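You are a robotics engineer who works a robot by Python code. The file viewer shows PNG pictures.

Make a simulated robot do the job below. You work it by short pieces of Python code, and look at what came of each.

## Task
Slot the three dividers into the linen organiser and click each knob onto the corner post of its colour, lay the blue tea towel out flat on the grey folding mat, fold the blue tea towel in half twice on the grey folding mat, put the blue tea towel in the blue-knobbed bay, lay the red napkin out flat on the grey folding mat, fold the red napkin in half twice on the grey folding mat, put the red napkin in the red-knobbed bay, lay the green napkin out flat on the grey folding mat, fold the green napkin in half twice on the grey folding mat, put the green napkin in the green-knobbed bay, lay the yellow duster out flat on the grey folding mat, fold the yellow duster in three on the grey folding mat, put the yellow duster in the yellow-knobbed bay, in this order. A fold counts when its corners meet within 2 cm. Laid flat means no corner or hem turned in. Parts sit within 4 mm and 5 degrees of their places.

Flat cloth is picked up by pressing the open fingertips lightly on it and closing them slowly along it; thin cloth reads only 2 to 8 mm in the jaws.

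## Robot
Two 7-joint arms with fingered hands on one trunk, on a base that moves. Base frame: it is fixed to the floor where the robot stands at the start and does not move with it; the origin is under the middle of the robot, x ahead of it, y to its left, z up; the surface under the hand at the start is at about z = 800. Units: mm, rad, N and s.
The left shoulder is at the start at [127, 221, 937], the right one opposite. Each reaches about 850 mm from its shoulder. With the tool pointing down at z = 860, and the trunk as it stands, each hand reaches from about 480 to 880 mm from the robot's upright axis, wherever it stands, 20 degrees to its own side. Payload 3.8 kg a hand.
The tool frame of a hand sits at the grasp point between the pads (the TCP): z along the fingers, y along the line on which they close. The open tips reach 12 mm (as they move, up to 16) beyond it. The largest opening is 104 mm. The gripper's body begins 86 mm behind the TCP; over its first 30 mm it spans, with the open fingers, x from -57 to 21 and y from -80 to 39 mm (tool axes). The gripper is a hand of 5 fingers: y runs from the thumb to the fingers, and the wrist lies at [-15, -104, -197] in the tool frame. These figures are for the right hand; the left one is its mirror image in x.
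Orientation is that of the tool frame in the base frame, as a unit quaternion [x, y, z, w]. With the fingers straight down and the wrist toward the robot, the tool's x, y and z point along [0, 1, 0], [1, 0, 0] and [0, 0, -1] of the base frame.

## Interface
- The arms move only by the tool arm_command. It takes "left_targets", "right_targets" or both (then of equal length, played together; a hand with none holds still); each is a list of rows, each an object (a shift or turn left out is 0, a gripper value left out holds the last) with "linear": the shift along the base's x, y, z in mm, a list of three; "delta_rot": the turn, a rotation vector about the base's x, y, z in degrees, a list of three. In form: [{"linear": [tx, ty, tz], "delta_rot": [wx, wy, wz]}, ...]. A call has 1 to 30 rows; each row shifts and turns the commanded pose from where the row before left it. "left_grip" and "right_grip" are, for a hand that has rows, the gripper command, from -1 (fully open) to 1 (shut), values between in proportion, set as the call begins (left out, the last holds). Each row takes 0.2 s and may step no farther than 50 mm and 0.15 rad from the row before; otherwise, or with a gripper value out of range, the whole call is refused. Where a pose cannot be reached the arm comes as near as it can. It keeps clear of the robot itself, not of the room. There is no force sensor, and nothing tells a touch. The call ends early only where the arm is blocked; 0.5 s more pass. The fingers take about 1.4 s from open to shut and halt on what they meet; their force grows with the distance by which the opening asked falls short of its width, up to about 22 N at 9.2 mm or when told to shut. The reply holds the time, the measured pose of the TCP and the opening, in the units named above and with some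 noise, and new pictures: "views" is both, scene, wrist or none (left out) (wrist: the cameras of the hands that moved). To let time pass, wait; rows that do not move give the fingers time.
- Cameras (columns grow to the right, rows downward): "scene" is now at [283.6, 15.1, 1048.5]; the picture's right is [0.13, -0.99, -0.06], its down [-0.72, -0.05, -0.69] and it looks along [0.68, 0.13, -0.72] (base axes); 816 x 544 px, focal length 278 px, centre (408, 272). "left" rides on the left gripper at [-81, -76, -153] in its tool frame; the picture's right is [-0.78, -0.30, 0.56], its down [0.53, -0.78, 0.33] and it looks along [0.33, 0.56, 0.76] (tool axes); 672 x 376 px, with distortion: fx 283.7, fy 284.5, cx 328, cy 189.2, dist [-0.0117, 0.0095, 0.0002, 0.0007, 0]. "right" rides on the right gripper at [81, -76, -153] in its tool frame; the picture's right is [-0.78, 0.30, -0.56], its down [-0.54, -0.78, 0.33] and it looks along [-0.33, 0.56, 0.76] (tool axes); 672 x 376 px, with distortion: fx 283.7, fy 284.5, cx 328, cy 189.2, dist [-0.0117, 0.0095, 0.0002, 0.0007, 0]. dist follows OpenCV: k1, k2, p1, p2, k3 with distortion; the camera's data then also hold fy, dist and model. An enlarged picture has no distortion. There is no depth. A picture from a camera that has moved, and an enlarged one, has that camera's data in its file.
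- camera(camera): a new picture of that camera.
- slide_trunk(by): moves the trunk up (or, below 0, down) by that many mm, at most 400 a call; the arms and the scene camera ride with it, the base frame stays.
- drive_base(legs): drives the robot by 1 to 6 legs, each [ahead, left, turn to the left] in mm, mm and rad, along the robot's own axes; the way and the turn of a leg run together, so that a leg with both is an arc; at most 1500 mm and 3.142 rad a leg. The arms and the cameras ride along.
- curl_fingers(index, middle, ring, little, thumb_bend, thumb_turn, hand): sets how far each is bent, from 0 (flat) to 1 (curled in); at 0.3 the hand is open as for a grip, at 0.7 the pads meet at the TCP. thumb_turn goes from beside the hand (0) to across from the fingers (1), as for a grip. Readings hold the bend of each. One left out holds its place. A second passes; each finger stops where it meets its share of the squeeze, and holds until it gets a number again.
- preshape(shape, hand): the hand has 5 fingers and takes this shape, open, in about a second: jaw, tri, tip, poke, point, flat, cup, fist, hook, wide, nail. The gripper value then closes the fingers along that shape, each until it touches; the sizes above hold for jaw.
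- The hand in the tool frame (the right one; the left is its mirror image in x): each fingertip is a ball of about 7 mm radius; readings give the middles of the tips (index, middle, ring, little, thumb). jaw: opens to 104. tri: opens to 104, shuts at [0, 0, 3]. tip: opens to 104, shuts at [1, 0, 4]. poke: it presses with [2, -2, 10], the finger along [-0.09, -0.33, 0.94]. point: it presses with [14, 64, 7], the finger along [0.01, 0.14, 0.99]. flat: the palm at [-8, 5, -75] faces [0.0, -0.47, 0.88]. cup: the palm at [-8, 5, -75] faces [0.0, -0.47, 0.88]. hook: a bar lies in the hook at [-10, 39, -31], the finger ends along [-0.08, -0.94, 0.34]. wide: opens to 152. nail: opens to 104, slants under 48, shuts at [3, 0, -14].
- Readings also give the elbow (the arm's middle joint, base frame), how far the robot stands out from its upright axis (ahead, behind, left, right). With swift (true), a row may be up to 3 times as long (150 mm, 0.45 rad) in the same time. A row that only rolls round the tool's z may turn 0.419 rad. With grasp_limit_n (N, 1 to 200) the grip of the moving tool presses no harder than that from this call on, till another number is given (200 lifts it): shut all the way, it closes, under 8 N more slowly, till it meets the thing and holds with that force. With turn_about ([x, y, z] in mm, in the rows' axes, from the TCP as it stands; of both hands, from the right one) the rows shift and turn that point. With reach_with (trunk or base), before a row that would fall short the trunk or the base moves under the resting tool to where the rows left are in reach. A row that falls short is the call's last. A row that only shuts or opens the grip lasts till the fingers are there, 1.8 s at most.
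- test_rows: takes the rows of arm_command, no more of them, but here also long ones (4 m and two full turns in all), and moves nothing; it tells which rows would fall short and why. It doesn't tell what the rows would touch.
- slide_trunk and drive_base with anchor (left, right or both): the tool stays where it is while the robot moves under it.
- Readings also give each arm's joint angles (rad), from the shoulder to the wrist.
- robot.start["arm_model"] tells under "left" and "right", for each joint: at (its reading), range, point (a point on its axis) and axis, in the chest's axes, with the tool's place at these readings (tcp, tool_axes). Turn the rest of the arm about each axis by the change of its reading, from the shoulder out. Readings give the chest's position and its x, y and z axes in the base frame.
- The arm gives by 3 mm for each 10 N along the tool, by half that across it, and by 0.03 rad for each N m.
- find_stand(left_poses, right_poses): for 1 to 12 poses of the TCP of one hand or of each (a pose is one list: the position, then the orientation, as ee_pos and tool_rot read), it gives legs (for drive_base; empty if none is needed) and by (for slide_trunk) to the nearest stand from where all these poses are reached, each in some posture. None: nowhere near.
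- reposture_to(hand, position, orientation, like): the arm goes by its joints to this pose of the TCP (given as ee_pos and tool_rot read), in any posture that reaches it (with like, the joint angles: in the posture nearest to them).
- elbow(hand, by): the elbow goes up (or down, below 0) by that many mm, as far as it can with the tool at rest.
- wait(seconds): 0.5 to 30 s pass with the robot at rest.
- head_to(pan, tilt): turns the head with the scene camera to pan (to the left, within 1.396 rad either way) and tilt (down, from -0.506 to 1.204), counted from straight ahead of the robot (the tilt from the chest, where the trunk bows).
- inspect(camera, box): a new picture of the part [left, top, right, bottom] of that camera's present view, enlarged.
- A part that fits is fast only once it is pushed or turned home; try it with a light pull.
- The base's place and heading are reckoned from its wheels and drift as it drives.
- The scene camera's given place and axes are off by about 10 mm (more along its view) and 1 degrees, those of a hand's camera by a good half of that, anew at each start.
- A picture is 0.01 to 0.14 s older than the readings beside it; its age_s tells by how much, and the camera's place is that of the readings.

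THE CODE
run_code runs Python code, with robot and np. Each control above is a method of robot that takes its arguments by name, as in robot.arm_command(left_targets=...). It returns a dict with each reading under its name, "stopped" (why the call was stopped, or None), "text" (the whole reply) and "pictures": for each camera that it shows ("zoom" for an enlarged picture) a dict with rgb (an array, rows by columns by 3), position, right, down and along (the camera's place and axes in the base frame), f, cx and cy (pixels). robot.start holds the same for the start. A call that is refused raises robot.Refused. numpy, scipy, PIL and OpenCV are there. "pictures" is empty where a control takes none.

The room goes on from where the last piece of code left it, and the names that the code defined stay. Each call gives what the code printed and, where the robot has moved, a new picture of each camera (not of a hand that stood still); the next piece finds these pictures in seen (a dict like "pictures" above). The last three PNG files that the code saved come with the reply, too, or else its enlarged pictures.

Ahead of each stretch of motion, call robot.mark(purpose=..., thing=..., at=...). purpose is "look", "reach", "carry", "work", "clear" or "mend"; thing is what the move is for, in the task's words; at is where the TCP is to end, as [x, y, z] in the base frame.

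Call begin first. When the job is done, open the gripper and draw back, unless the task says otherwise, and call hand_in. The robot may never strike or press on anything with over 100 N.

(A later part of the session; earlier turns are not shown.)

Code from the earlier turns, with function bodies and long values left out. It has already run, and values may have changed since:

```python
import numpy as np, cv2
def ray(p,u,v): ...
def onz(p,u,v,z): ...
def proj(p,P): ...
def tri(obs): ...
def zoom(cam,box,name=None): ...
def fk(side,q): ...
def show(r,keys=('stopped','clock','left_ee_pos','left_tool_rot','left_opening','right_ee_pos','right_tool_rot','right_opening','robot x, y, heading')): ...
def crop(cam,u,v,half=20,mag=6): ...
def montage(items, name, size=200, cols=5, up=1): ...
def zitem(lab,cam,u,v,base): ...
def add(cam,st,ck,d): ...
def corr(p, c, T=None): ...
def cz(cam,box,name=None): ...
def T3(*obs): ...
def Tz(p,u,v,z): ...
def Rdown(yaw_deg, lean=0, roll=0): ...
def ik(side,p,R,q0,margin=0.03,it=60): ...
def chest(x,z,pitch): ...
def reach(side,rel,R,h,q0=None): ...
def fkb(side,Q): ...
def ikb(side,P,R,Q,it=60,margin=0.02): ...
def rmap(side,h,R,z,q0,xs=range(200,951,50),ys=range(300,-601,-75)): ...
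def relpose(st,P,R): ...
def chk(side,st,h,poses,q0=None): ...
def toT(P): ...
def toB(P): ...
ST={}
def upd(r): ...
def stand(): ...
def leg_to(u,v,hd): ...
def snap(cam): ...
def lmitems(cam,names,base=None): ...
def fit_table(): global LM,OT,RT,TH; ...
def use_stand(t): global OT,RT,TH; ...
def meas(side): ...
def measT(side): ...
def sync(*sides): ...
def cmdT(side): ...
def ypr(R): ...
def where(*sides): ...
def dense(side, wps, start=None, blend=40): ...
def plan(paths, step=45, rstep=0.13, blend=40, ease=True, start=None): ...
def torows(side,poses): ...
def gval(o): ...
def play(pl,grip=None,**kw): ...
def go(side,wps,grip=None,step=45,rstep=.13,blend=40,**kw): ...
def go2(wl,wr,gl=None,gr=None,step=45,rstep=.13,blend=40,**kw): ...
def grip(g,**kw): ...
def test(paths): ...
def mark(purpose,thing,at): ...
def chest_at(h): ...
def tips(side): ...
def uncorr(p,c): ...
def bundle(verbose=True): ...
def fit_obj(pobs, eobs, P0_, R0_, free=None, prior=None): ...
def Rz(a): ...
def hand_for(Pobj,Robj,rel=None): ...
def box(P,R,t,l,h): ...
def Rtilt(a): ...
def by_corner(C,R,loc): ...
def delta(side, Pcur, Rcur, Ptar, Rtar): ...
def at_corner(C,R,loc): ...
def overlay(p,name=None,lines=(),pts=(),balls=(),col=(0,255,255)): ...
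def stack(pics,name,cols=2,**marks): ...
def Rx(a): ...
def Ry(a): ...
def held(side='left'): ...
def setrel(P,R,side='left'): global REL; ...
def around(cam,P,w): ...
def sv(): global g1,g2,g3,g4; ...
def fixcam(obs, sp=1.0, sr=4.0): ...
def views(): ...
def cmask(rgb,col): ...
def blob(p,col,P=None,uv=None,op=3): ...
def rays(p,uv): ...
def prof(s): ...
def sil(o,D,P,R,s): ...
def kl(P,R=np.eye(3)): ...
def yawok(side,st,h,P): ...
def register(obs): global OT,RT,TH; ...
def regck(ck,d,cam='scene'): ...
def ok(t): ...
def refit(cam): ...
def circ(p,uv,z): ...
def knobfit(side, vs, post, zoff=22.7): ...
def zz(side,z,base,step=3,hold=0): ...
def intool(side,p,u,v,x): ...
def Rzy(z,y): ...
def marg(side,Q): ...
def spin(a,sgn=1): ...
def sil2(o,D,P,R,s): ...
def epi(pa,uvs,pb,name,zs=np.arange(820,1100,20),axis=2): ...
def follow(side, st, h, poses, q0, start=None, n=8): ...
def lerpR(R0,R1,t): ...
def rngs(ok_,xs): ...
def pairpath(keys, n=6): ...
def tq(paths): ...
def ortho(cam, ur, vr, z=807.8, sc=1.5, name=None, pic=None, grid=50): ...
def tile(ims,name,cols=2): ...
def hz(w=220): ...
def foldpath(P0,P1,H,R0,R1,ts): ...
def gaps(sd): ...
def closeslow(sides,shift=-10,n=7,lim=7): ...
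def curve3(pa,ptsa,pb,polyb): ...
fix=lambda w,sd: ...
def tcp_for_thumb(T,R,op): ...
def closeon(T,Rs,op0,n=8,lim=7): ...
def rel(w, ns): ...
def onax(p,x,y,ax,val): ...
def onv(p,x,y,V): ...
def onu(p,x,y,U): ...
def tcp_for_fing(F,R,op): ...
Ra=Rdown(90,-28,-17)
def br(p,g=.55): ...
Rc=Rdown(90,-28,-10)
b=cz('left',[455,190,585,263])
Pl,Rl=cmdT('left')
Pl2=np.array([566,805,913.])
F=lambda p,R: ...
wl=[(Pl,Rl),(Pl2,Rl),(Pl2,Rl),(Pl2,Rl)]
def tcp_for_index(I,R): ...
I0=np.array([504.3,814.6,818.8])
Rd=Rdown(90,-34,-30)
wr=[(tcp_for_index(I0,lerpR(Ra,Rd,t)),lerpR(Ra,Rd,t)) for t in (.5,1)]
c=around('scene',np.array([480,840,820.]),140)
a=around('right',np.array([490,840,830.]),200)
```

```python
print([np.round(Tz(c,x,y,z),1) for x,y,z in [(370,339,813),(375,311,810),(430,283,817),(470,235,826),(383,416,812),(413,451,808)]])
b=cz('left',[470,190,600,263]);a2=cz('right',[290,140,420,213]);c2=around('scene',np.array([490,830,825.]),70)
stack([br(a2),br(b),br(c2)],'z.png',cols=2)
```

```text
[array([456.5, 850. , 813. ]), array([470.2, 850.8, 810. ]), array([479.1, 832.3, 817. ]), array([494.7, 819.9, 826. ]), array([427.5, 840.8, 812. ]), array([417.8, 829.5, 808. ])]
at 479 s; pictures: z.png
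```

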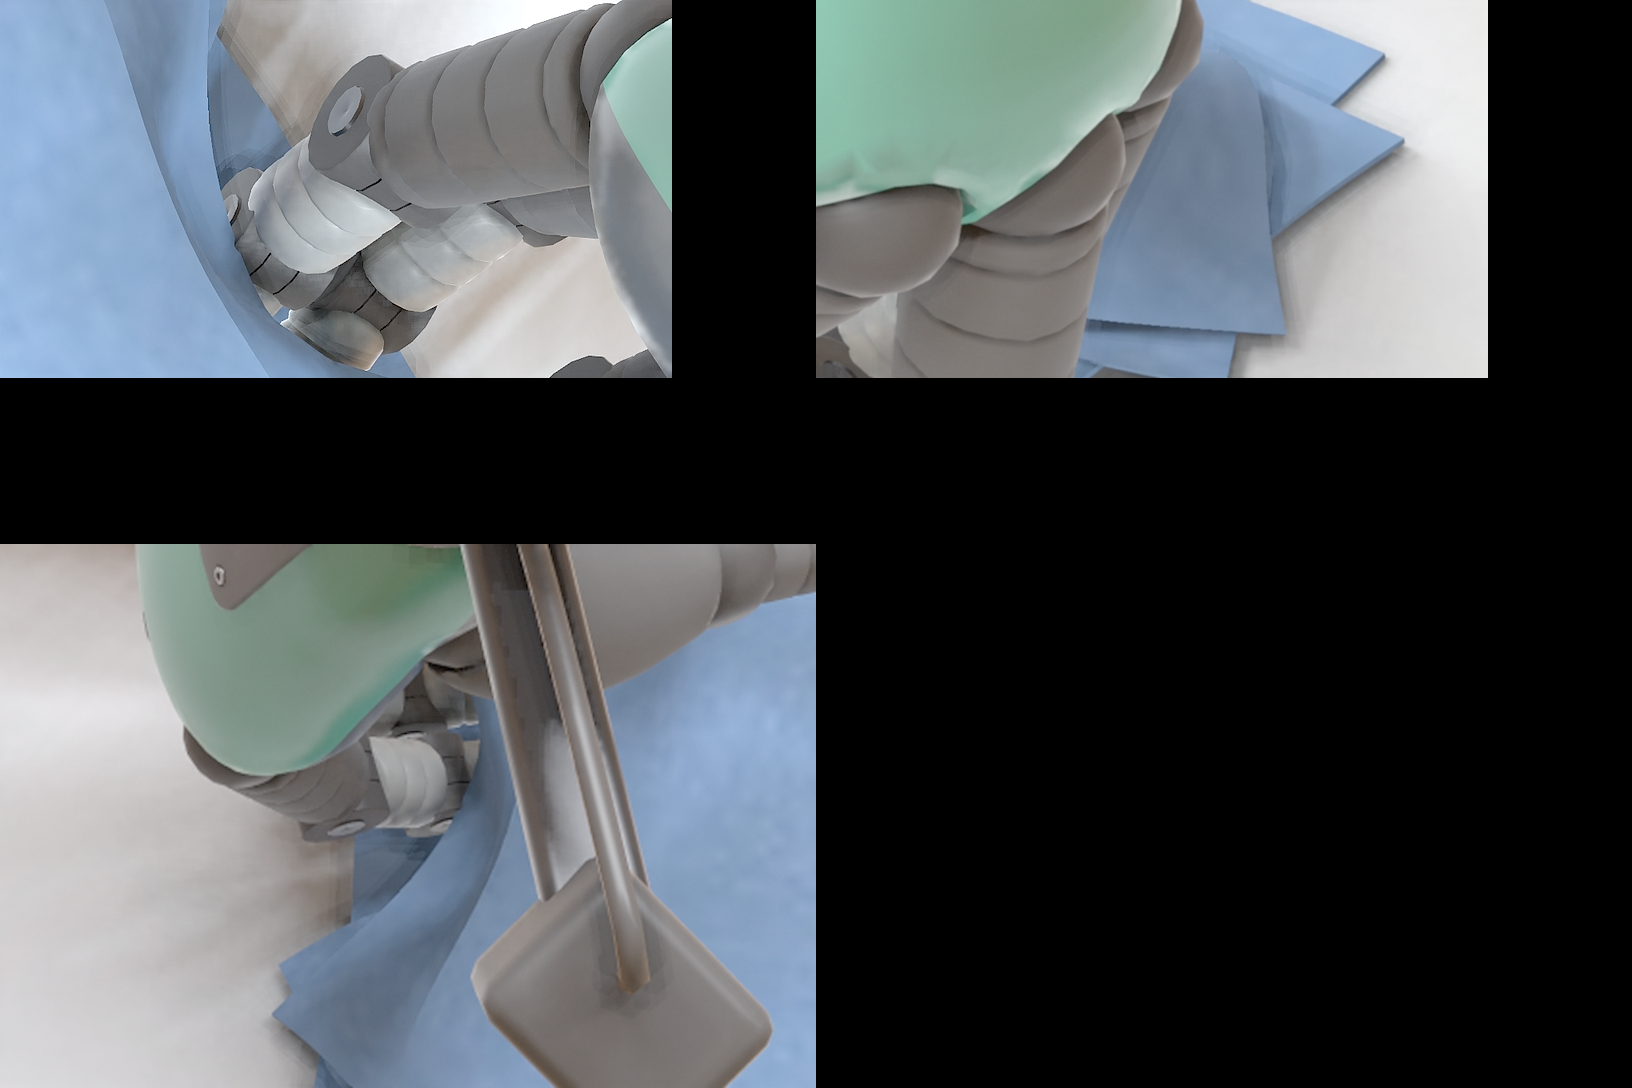

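```python
P0,R0=cmdT('right')
r=play({'right':[(P0+[0,1*i,0],R0) for i in range(1,4)]},{'right':50})
P0,R0=cmdT('right')
Fm=np.array([510,822,827.]);P1=tcp_for_fing(Fm,R0,10)
r=play({'right':[(P0+(P1-P0)*t,R0) for t in (.2,.45,.7,.9,1,1)]},{'right':10},grasp_limit_n=7)
print(np.round(toT(tips('right')),1),gaps('left'),gaps('right'))
c=around('scene',np.array([480,840,820.]),140);a=around('right',np.array([490,830,830.]),200)
stack([br(a,.7),br(c,.7),br(cz('left',[300,170,600,338]),.7),br(cz('left',[380,215,510,288]))],'z.png',cols=2)
```

```text
[[502.6 817.  824.8]
 [517.3 821.5 832.5]
 [499.1 844.  894. ]
 [506.5 849.2 902.7]
 [507.9 806.6 840.1]] [12.9  9.6] [19.2 19.2]
at 482 s; pictures: scene, right, z.png
```

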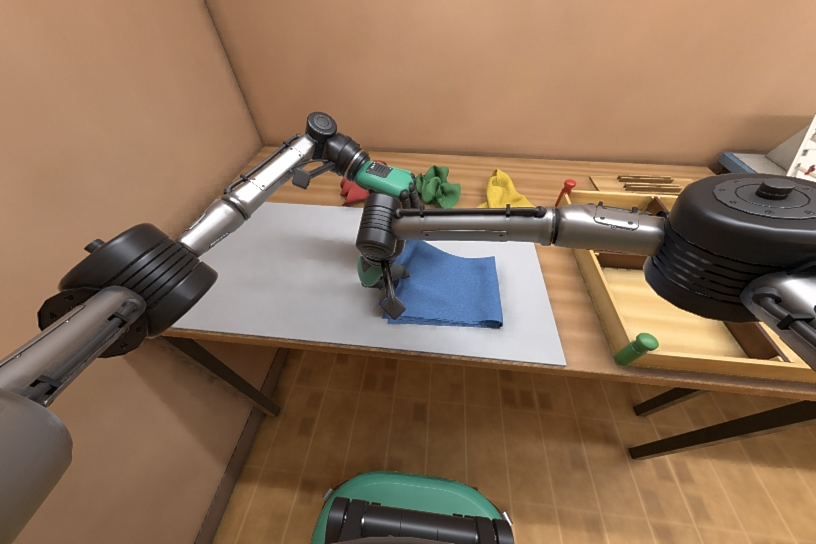

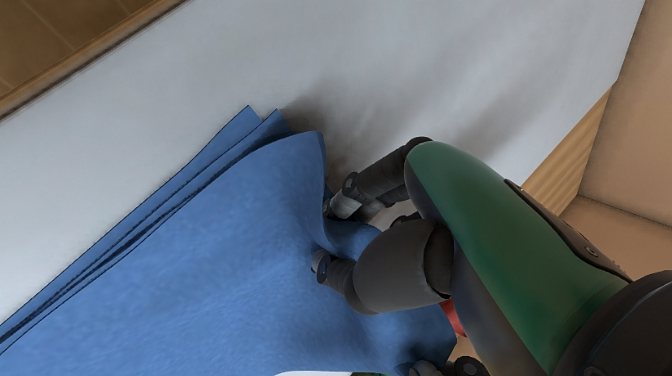

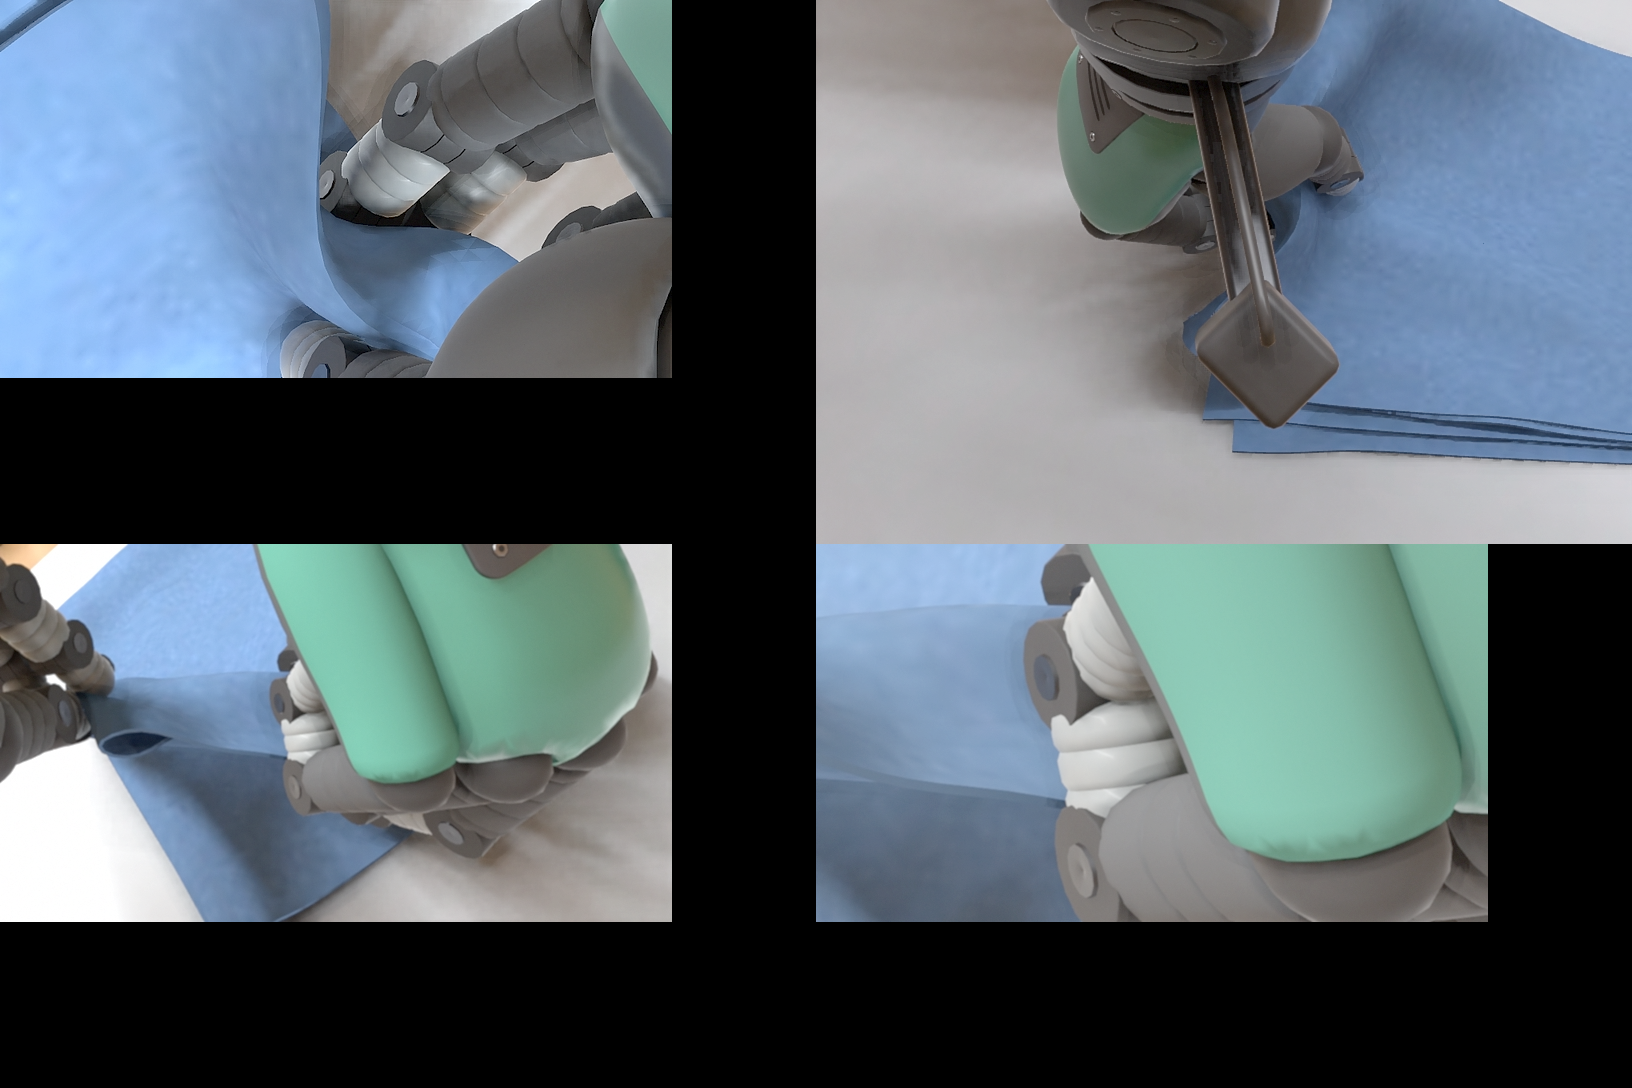

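```python
Re=Rdown(90,-28,-14)
wr=[(np.array([495,816,846.]),Rdown(90,-31,-24)),(np.array([460,818,852.]),Re)]
wl=[(np.array([570,805,900.]),Rdown(-102,22)),(np.array([574,803,888.]),Rdown(-96,22))]
print(tq({'left':wl,'right':wr}))
mark('mend','blue tea towel',wr[-1][0])
r=go2(wl,wr,gr=19,step=12,rstep=.07,blend=10)
print(np.round(toT(tips('right')),1),gaps('left'),gaps('right'))
c=around('scene',np.array([480,830,840.]),160);a=around('right',np.array([460,820,850.]),220)
stack([br(a,.7),br(c,.7),br(cz('left',[300,150,650,346]),.7)],'z.png',cols=2)
```

```text
every row is in reach
[[452.7 830.2 837.9]
 [470.  831.3 841.4]
 [470.4 839.5 907.7]
 [479.6 842.4 916.9]
 [461.1 800.5 857.6]] [13.2  9.6] [36.6 35.9]
at 484 s; pictures: scene, right, left, z.png
```

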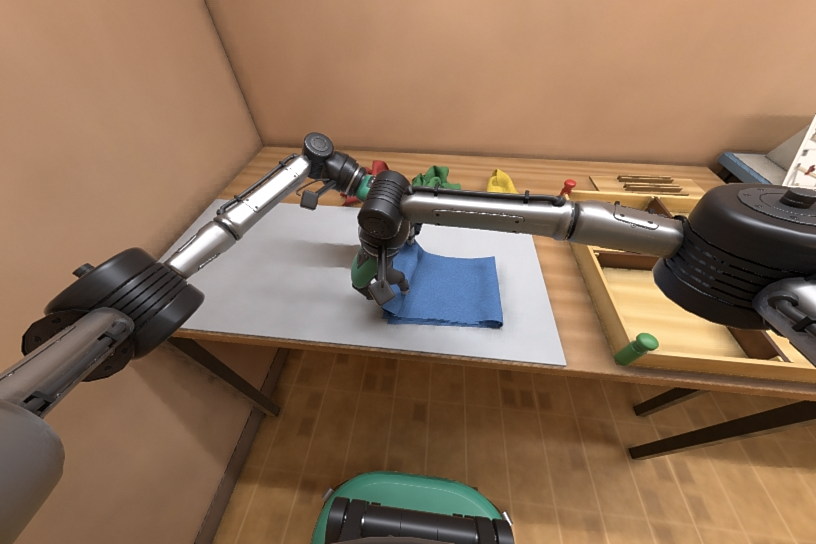

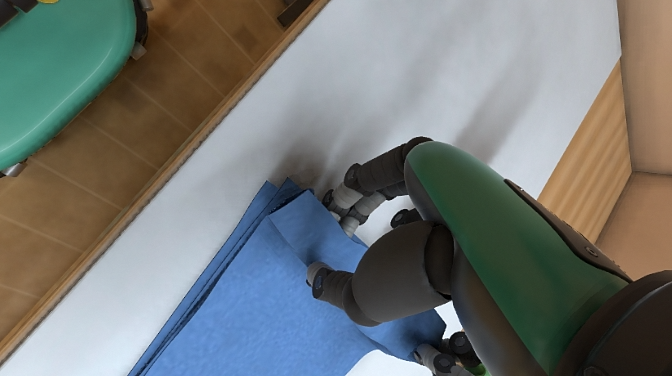

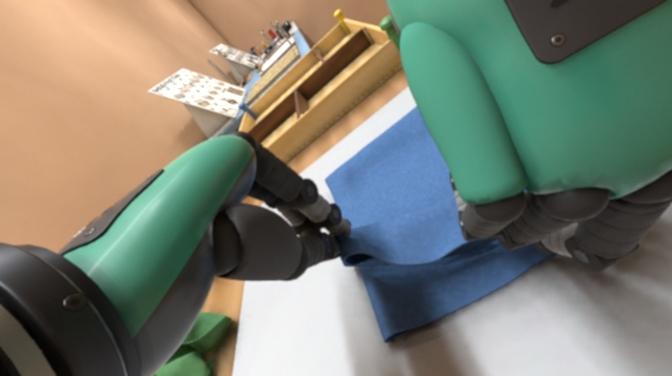

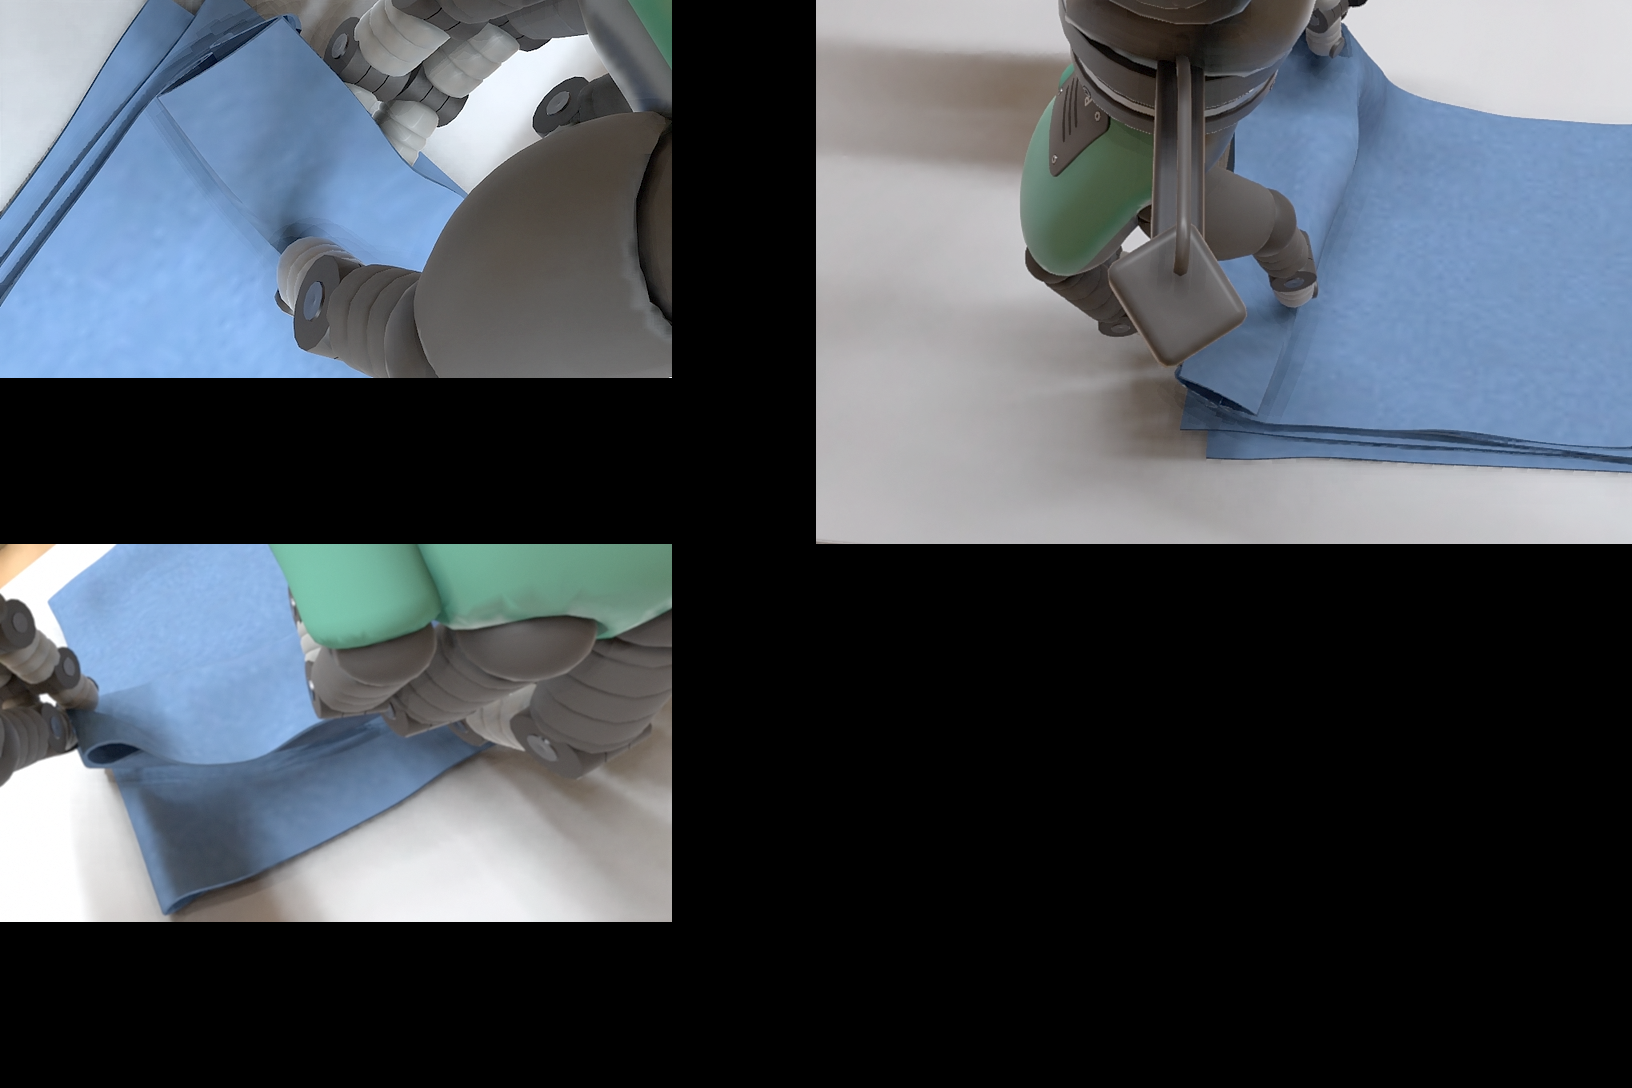

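```python
b=cz('left',[470,205,600,278]);a2=cz('right',[270,170,390,237]);c2=around('scene',np.array([450,830,835.]),70)
stack([br(a2),br(b),br(c2)],'z.png',cols=2)
```

```text
at 484 s; pictures: z.png
```

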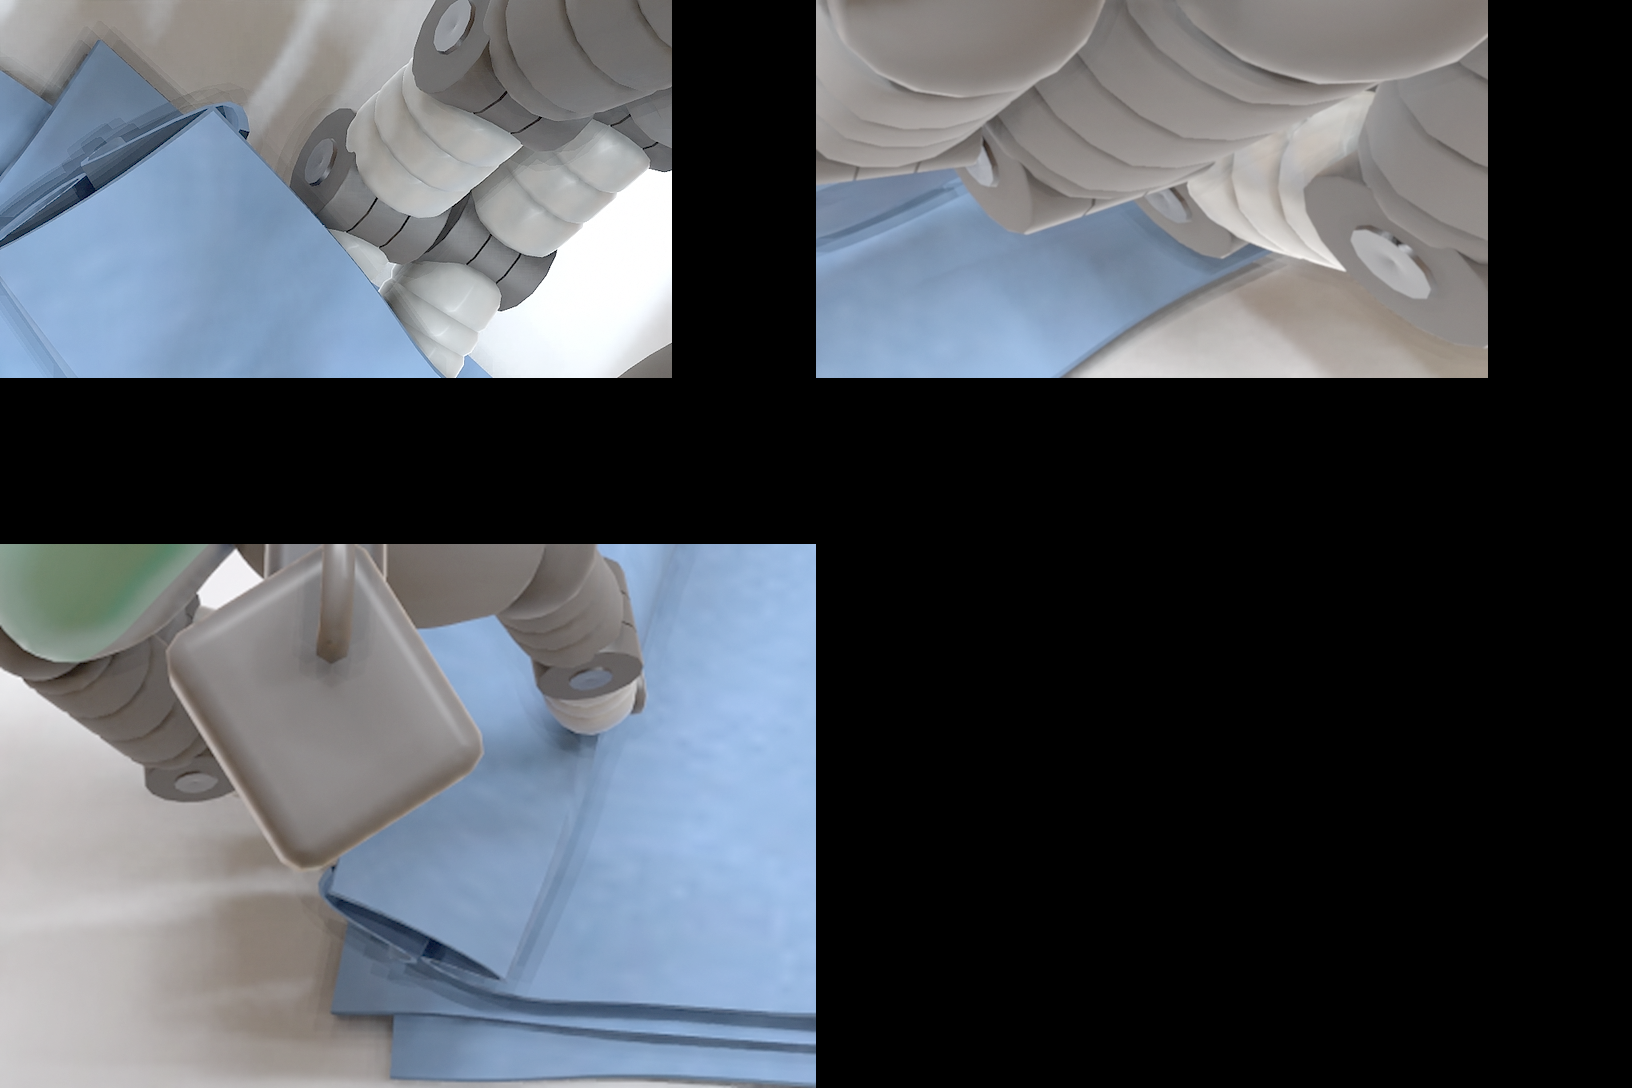

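```python
P0,R0=cmdT('right')
Fm=np.array([460,829,838.]);P1=tcp_for_fing(Fm,R0,0)
r=play({'right':[(P0+(P1-P0)*t,R0) for t in (.3,.65,1,1,1)]},{'right':0},grasp_limit_n=10)
print(np.round(toT(tips('right')),1),gaps('left'),gaps('right'))
c=around('scene',np.array([480,830,840.]),140);a=around('right',np.array([460,825,840.]),180)
stack([br(a,.7),br(c,.7),br(cz('left',[300,150,650,346]),.7)],'z.png',cols=2)
```

```text
[[450.  821.1 839.4]
 [467.4 823.3 840.8]
 [469.1 844.8 900.6]
 [478.2 847.8 909.8]
 [459.9 812.7 845.7]] [13.2  9.6] [14.4 13.9]
at 486 s; pictures: scene, right, z.png
```

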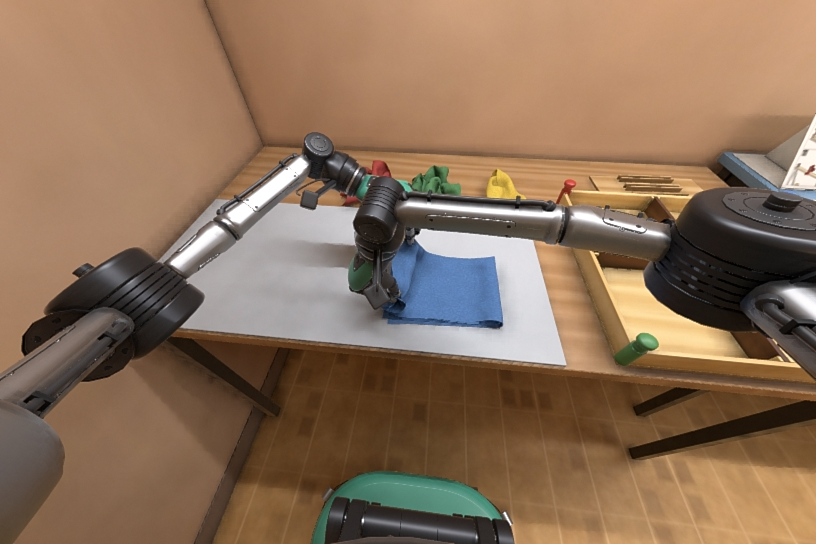

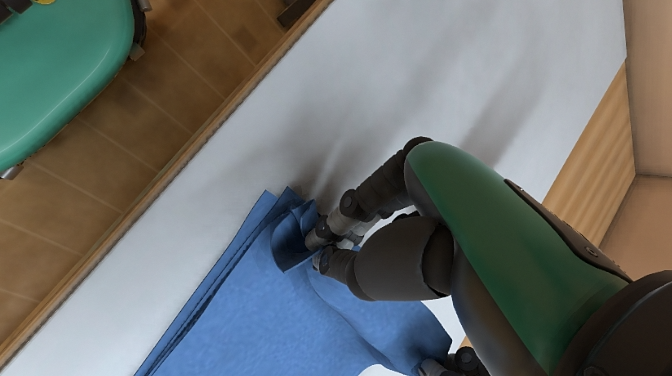

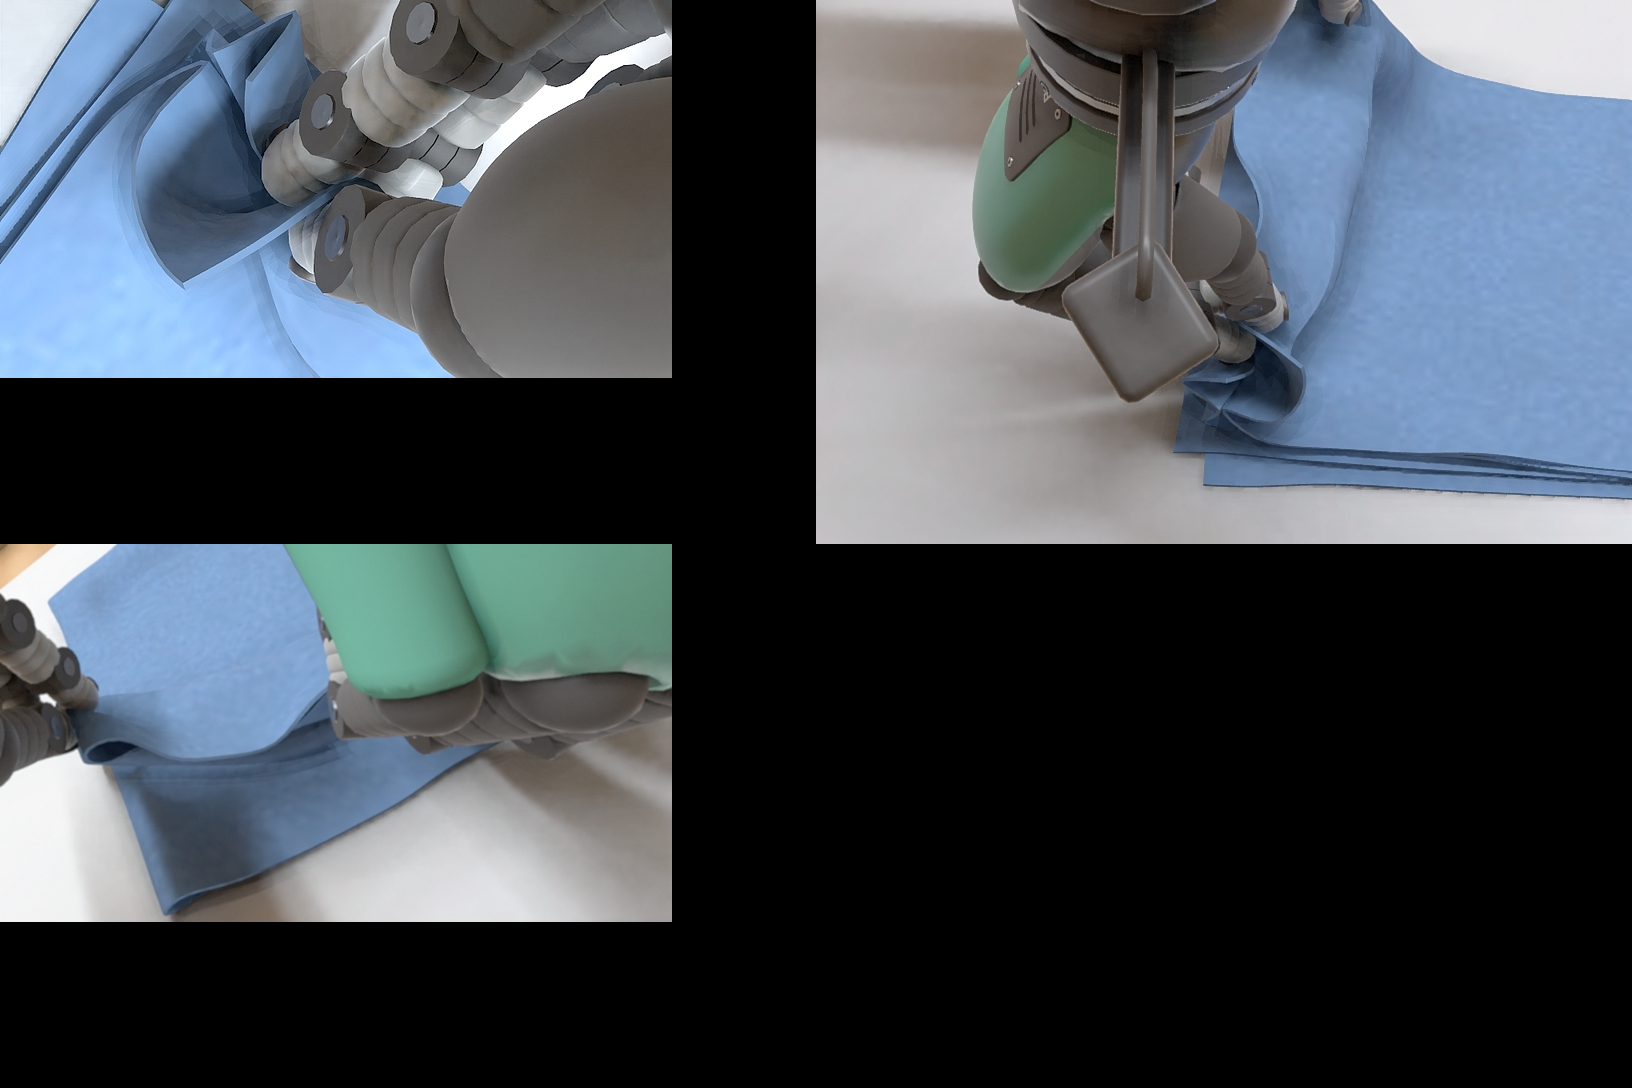

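```python
wr=[(np.array([450,800,880.]),Rdown(90,-28,-10)),(np.array([446,770,925.]),Rdown(90,-28,-5))]
wl=[(np.array([576,797,900.]),Rdown(-94,22)),(np.array([578,772,930.]),Rdown(-92,22))]
print(tq({'left':wl,'right':wr}))
mark('mend','blue tea towel',wr[-1][0])
r=go2(wl,wr,step=20,rstep=.07,blend=15)
print(gaps('left'),gaps('right'))
c=around('scene',np.array([480,770,880.]),220);a=around('right',np.array([450,780,900.]),300)
stack([br(a,.7),br(c,.7),br(cz('left',[250,130,670,366]),.7)],'z.png',cols=2)
```

```text
every row is in reach
[13.2  9.6] [12.4 10.7]
at 488 s; pictures: scene, right, left, z.png
```

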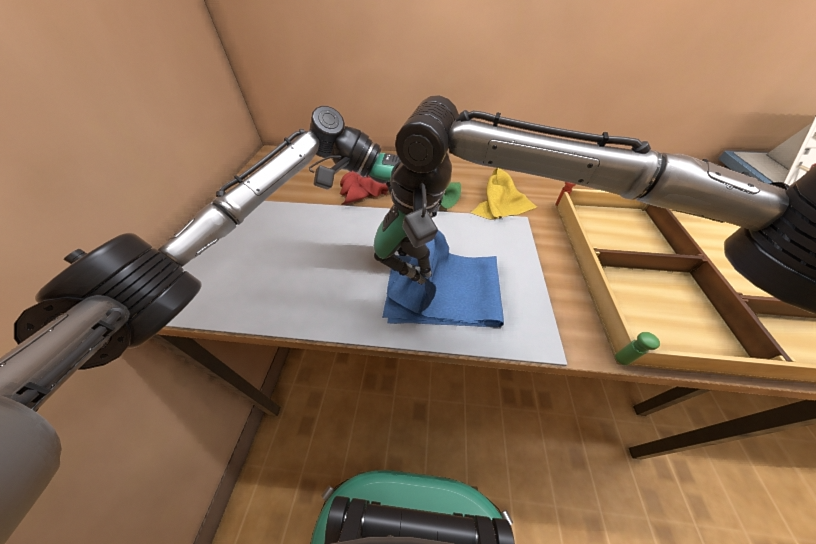

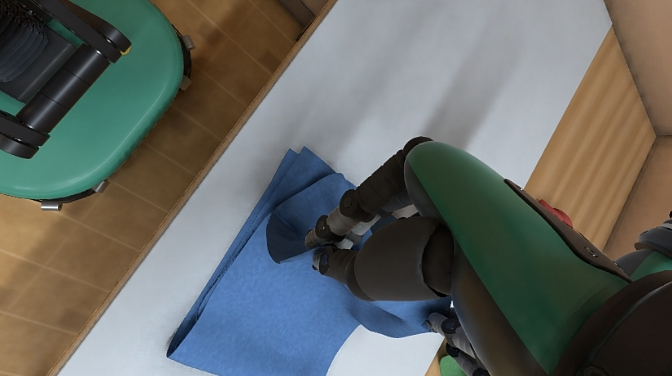

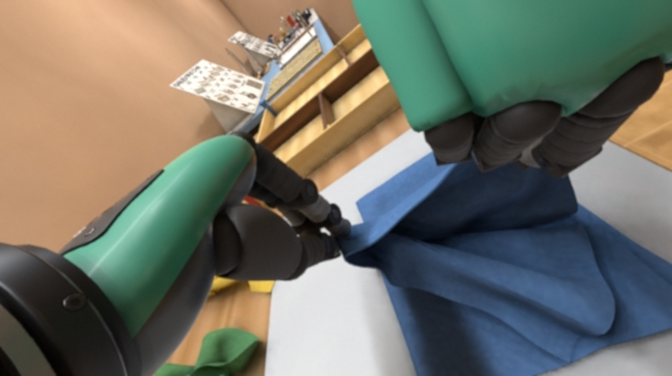

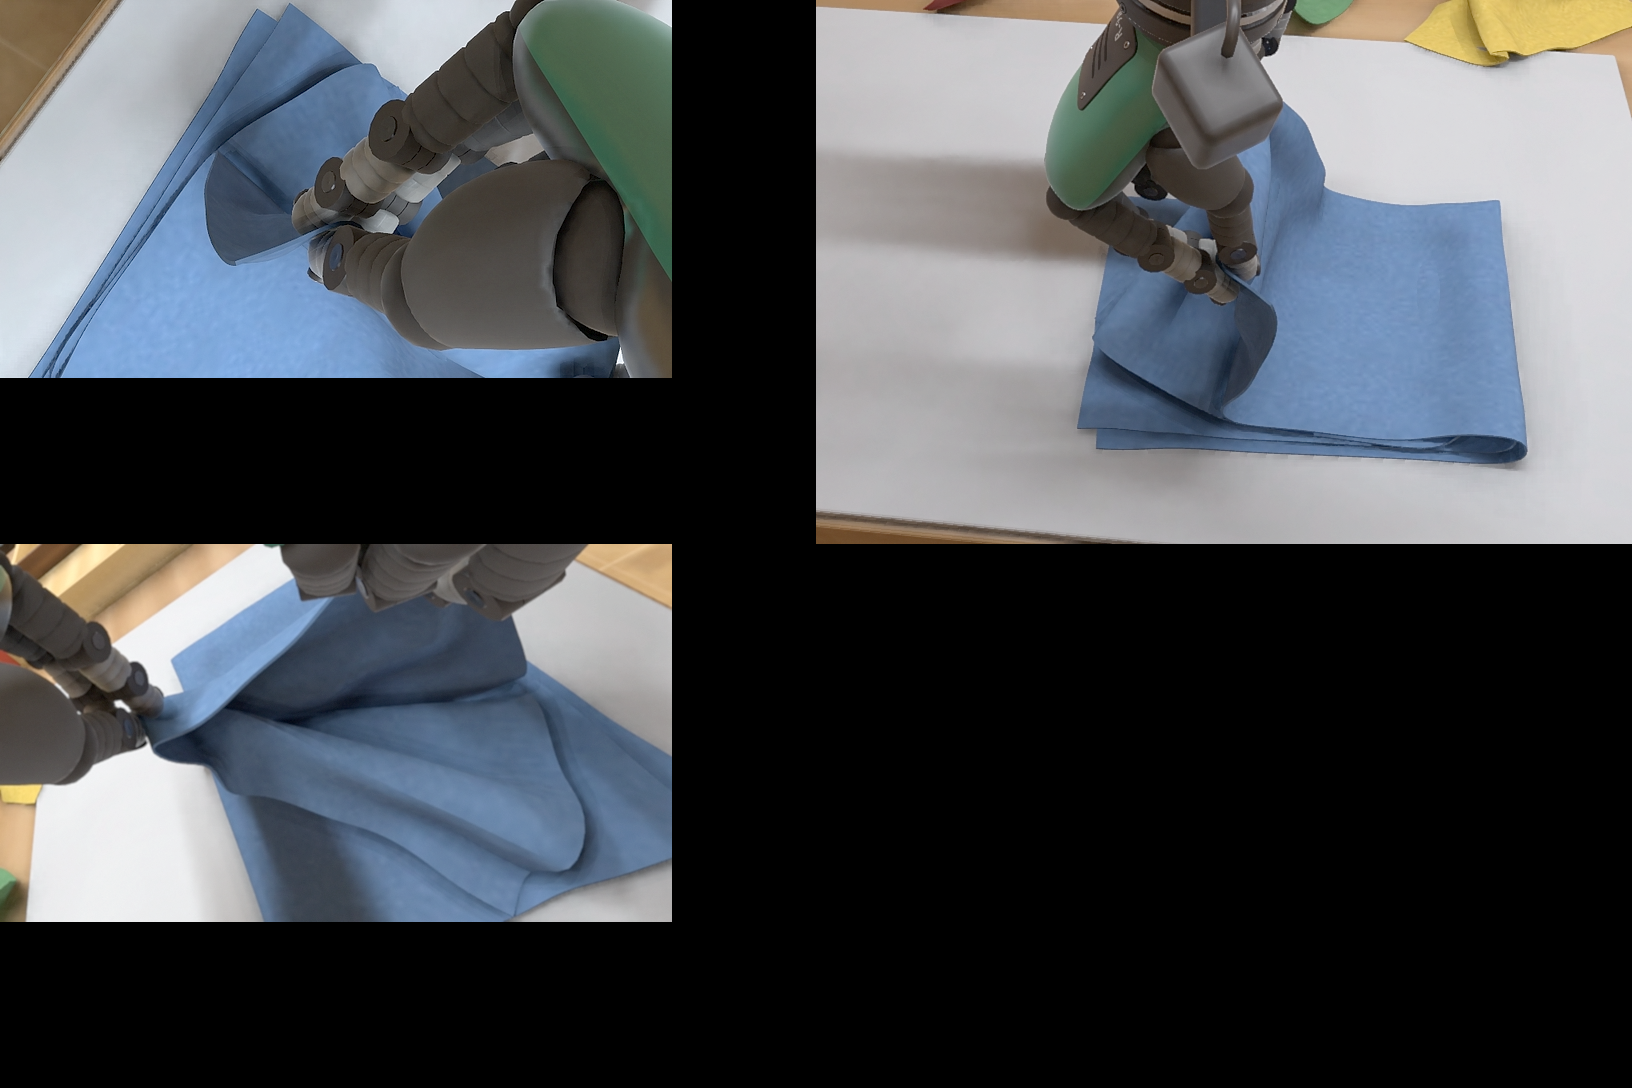

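```python
print(ST['stands out'], ST['left_joint angles'], ST['right_joint angles'])
for P,R in [([520,790,1200],Rdown(-45,50)),([520,790,1330],Rdown(-30,60)),([520,790,1330],Rdown(-30,80)),([500,800,1330],Rdown(-45,70)),([560,800,1330],Rdown(-10,70))]:
    print(P,tq({'left':[(np.array([560,740,1050.]),Rdown(-75,32)),(np.array(P,float),R)]}))
```

```text
[646.0, 365.0, 411.0, 359.0] [1.222, 0.466, -0.909, 1.171, 1.918, -1.276, -1.157] [1.67, 0.328, -1.515, 1.67, 1.496, -1.44, -0.279]
[520, 790, 1200] every row is in reach
[520, 790, 1330] every row is in reach
[520, 790, 1330] every row is in reach
[500, 800, 1330] every row is in reach
[560, 800, 1330] every row is in reach
at 488 s; pictures: scene
```

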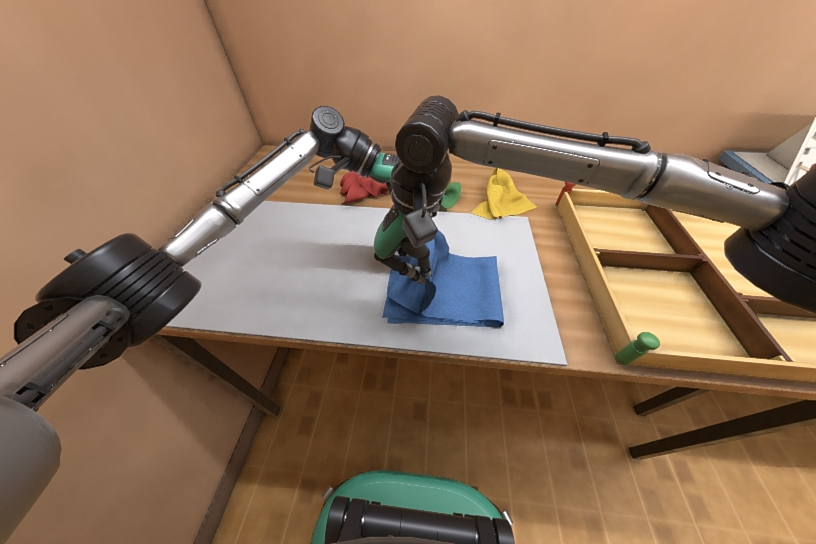

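```python
mark('mend','blue tea towel',[470,825,865])
r=go('right',[(np.array([468,822,868.]),Rdown(90,-28,-10))],step=30)
Pl,Rl=cmdT('left')
wr=[(np.array([455,850,868.]),Rdown(90,-28,-10)),(np.array([400,800,930.]),Rdown(70,-10,0)),(np.array([420,560,1000.]),Rdown(20,10,25))]
wl=[(Pl,Rl),(np.array([580,760,945.]),Rdown(-90,24)),(np.array([570,720,1040.]),Rdown(-75,35))]
print(tq({'left':wl,'right':wr}))
r=grip({'right':60},grasp_limit_n=200)
mark('mend','blue tea towel',[570,720,1040])
r=go2(wl,wr,step=35,blend=30)
print(gaps('left'),gaps('right'))
c=around('scene',np.array([520,740,920.]),330)
stack([br(c,.7),br(snap('left'),.7),br(snap('right'),.7)],'z.png',cols=2)
```

```text
every row is in reach
[13.2  9.6] [76.8 77. ]
at 495 s; pictures: scene, right, left, z.png
```

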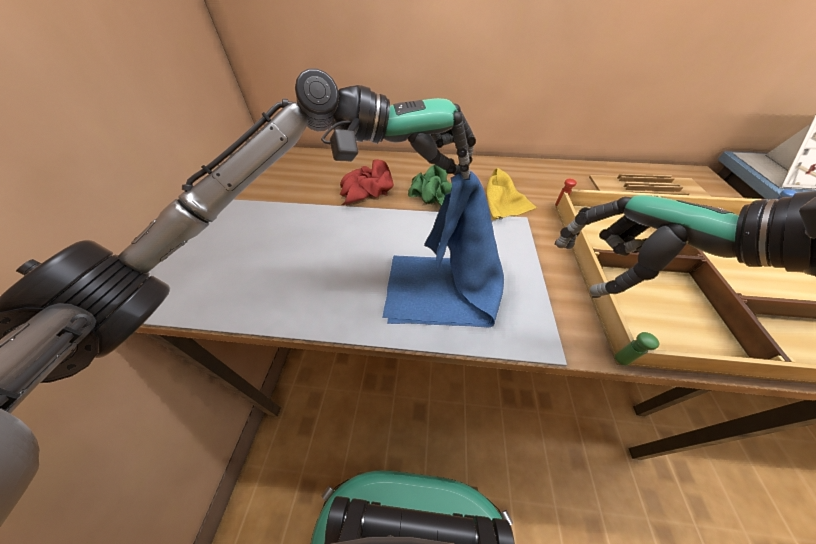

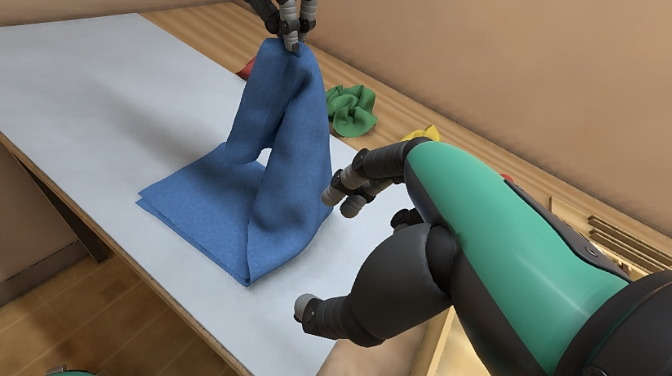

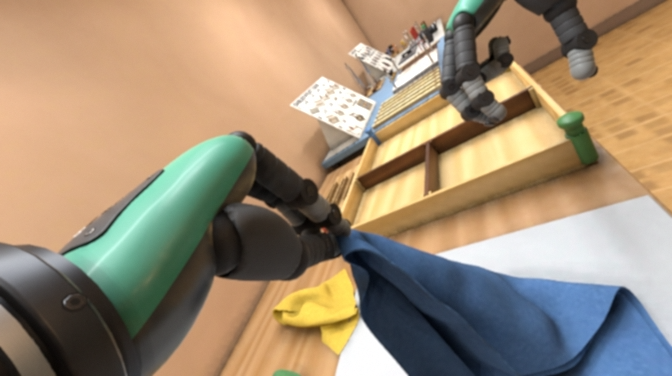

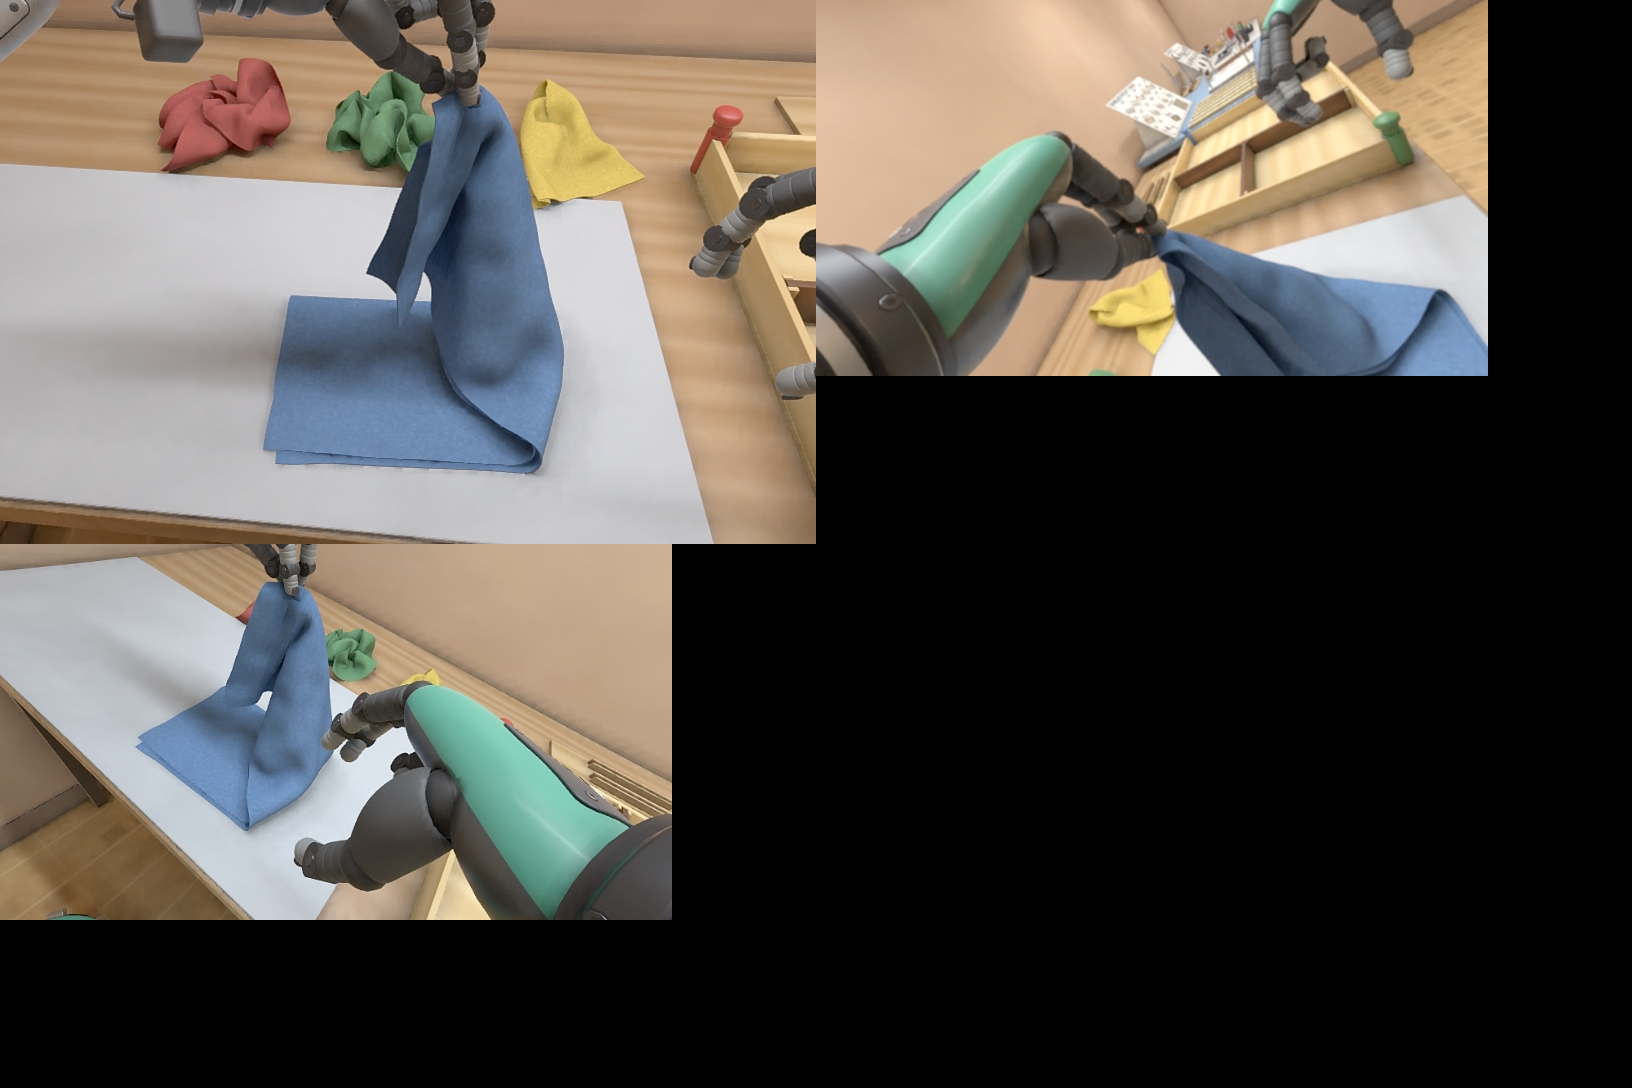

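```python
c=around('scene',np.array([545,750,940.]),170);a=cz('right',[170,40,400,169]);b=cz('left',[330,210,630,376])
stack([br(c,.7),br(a,.7),br(b,.6)],'z.png',cols=2)
```

```text
at 495 s; pictures: z.png
```

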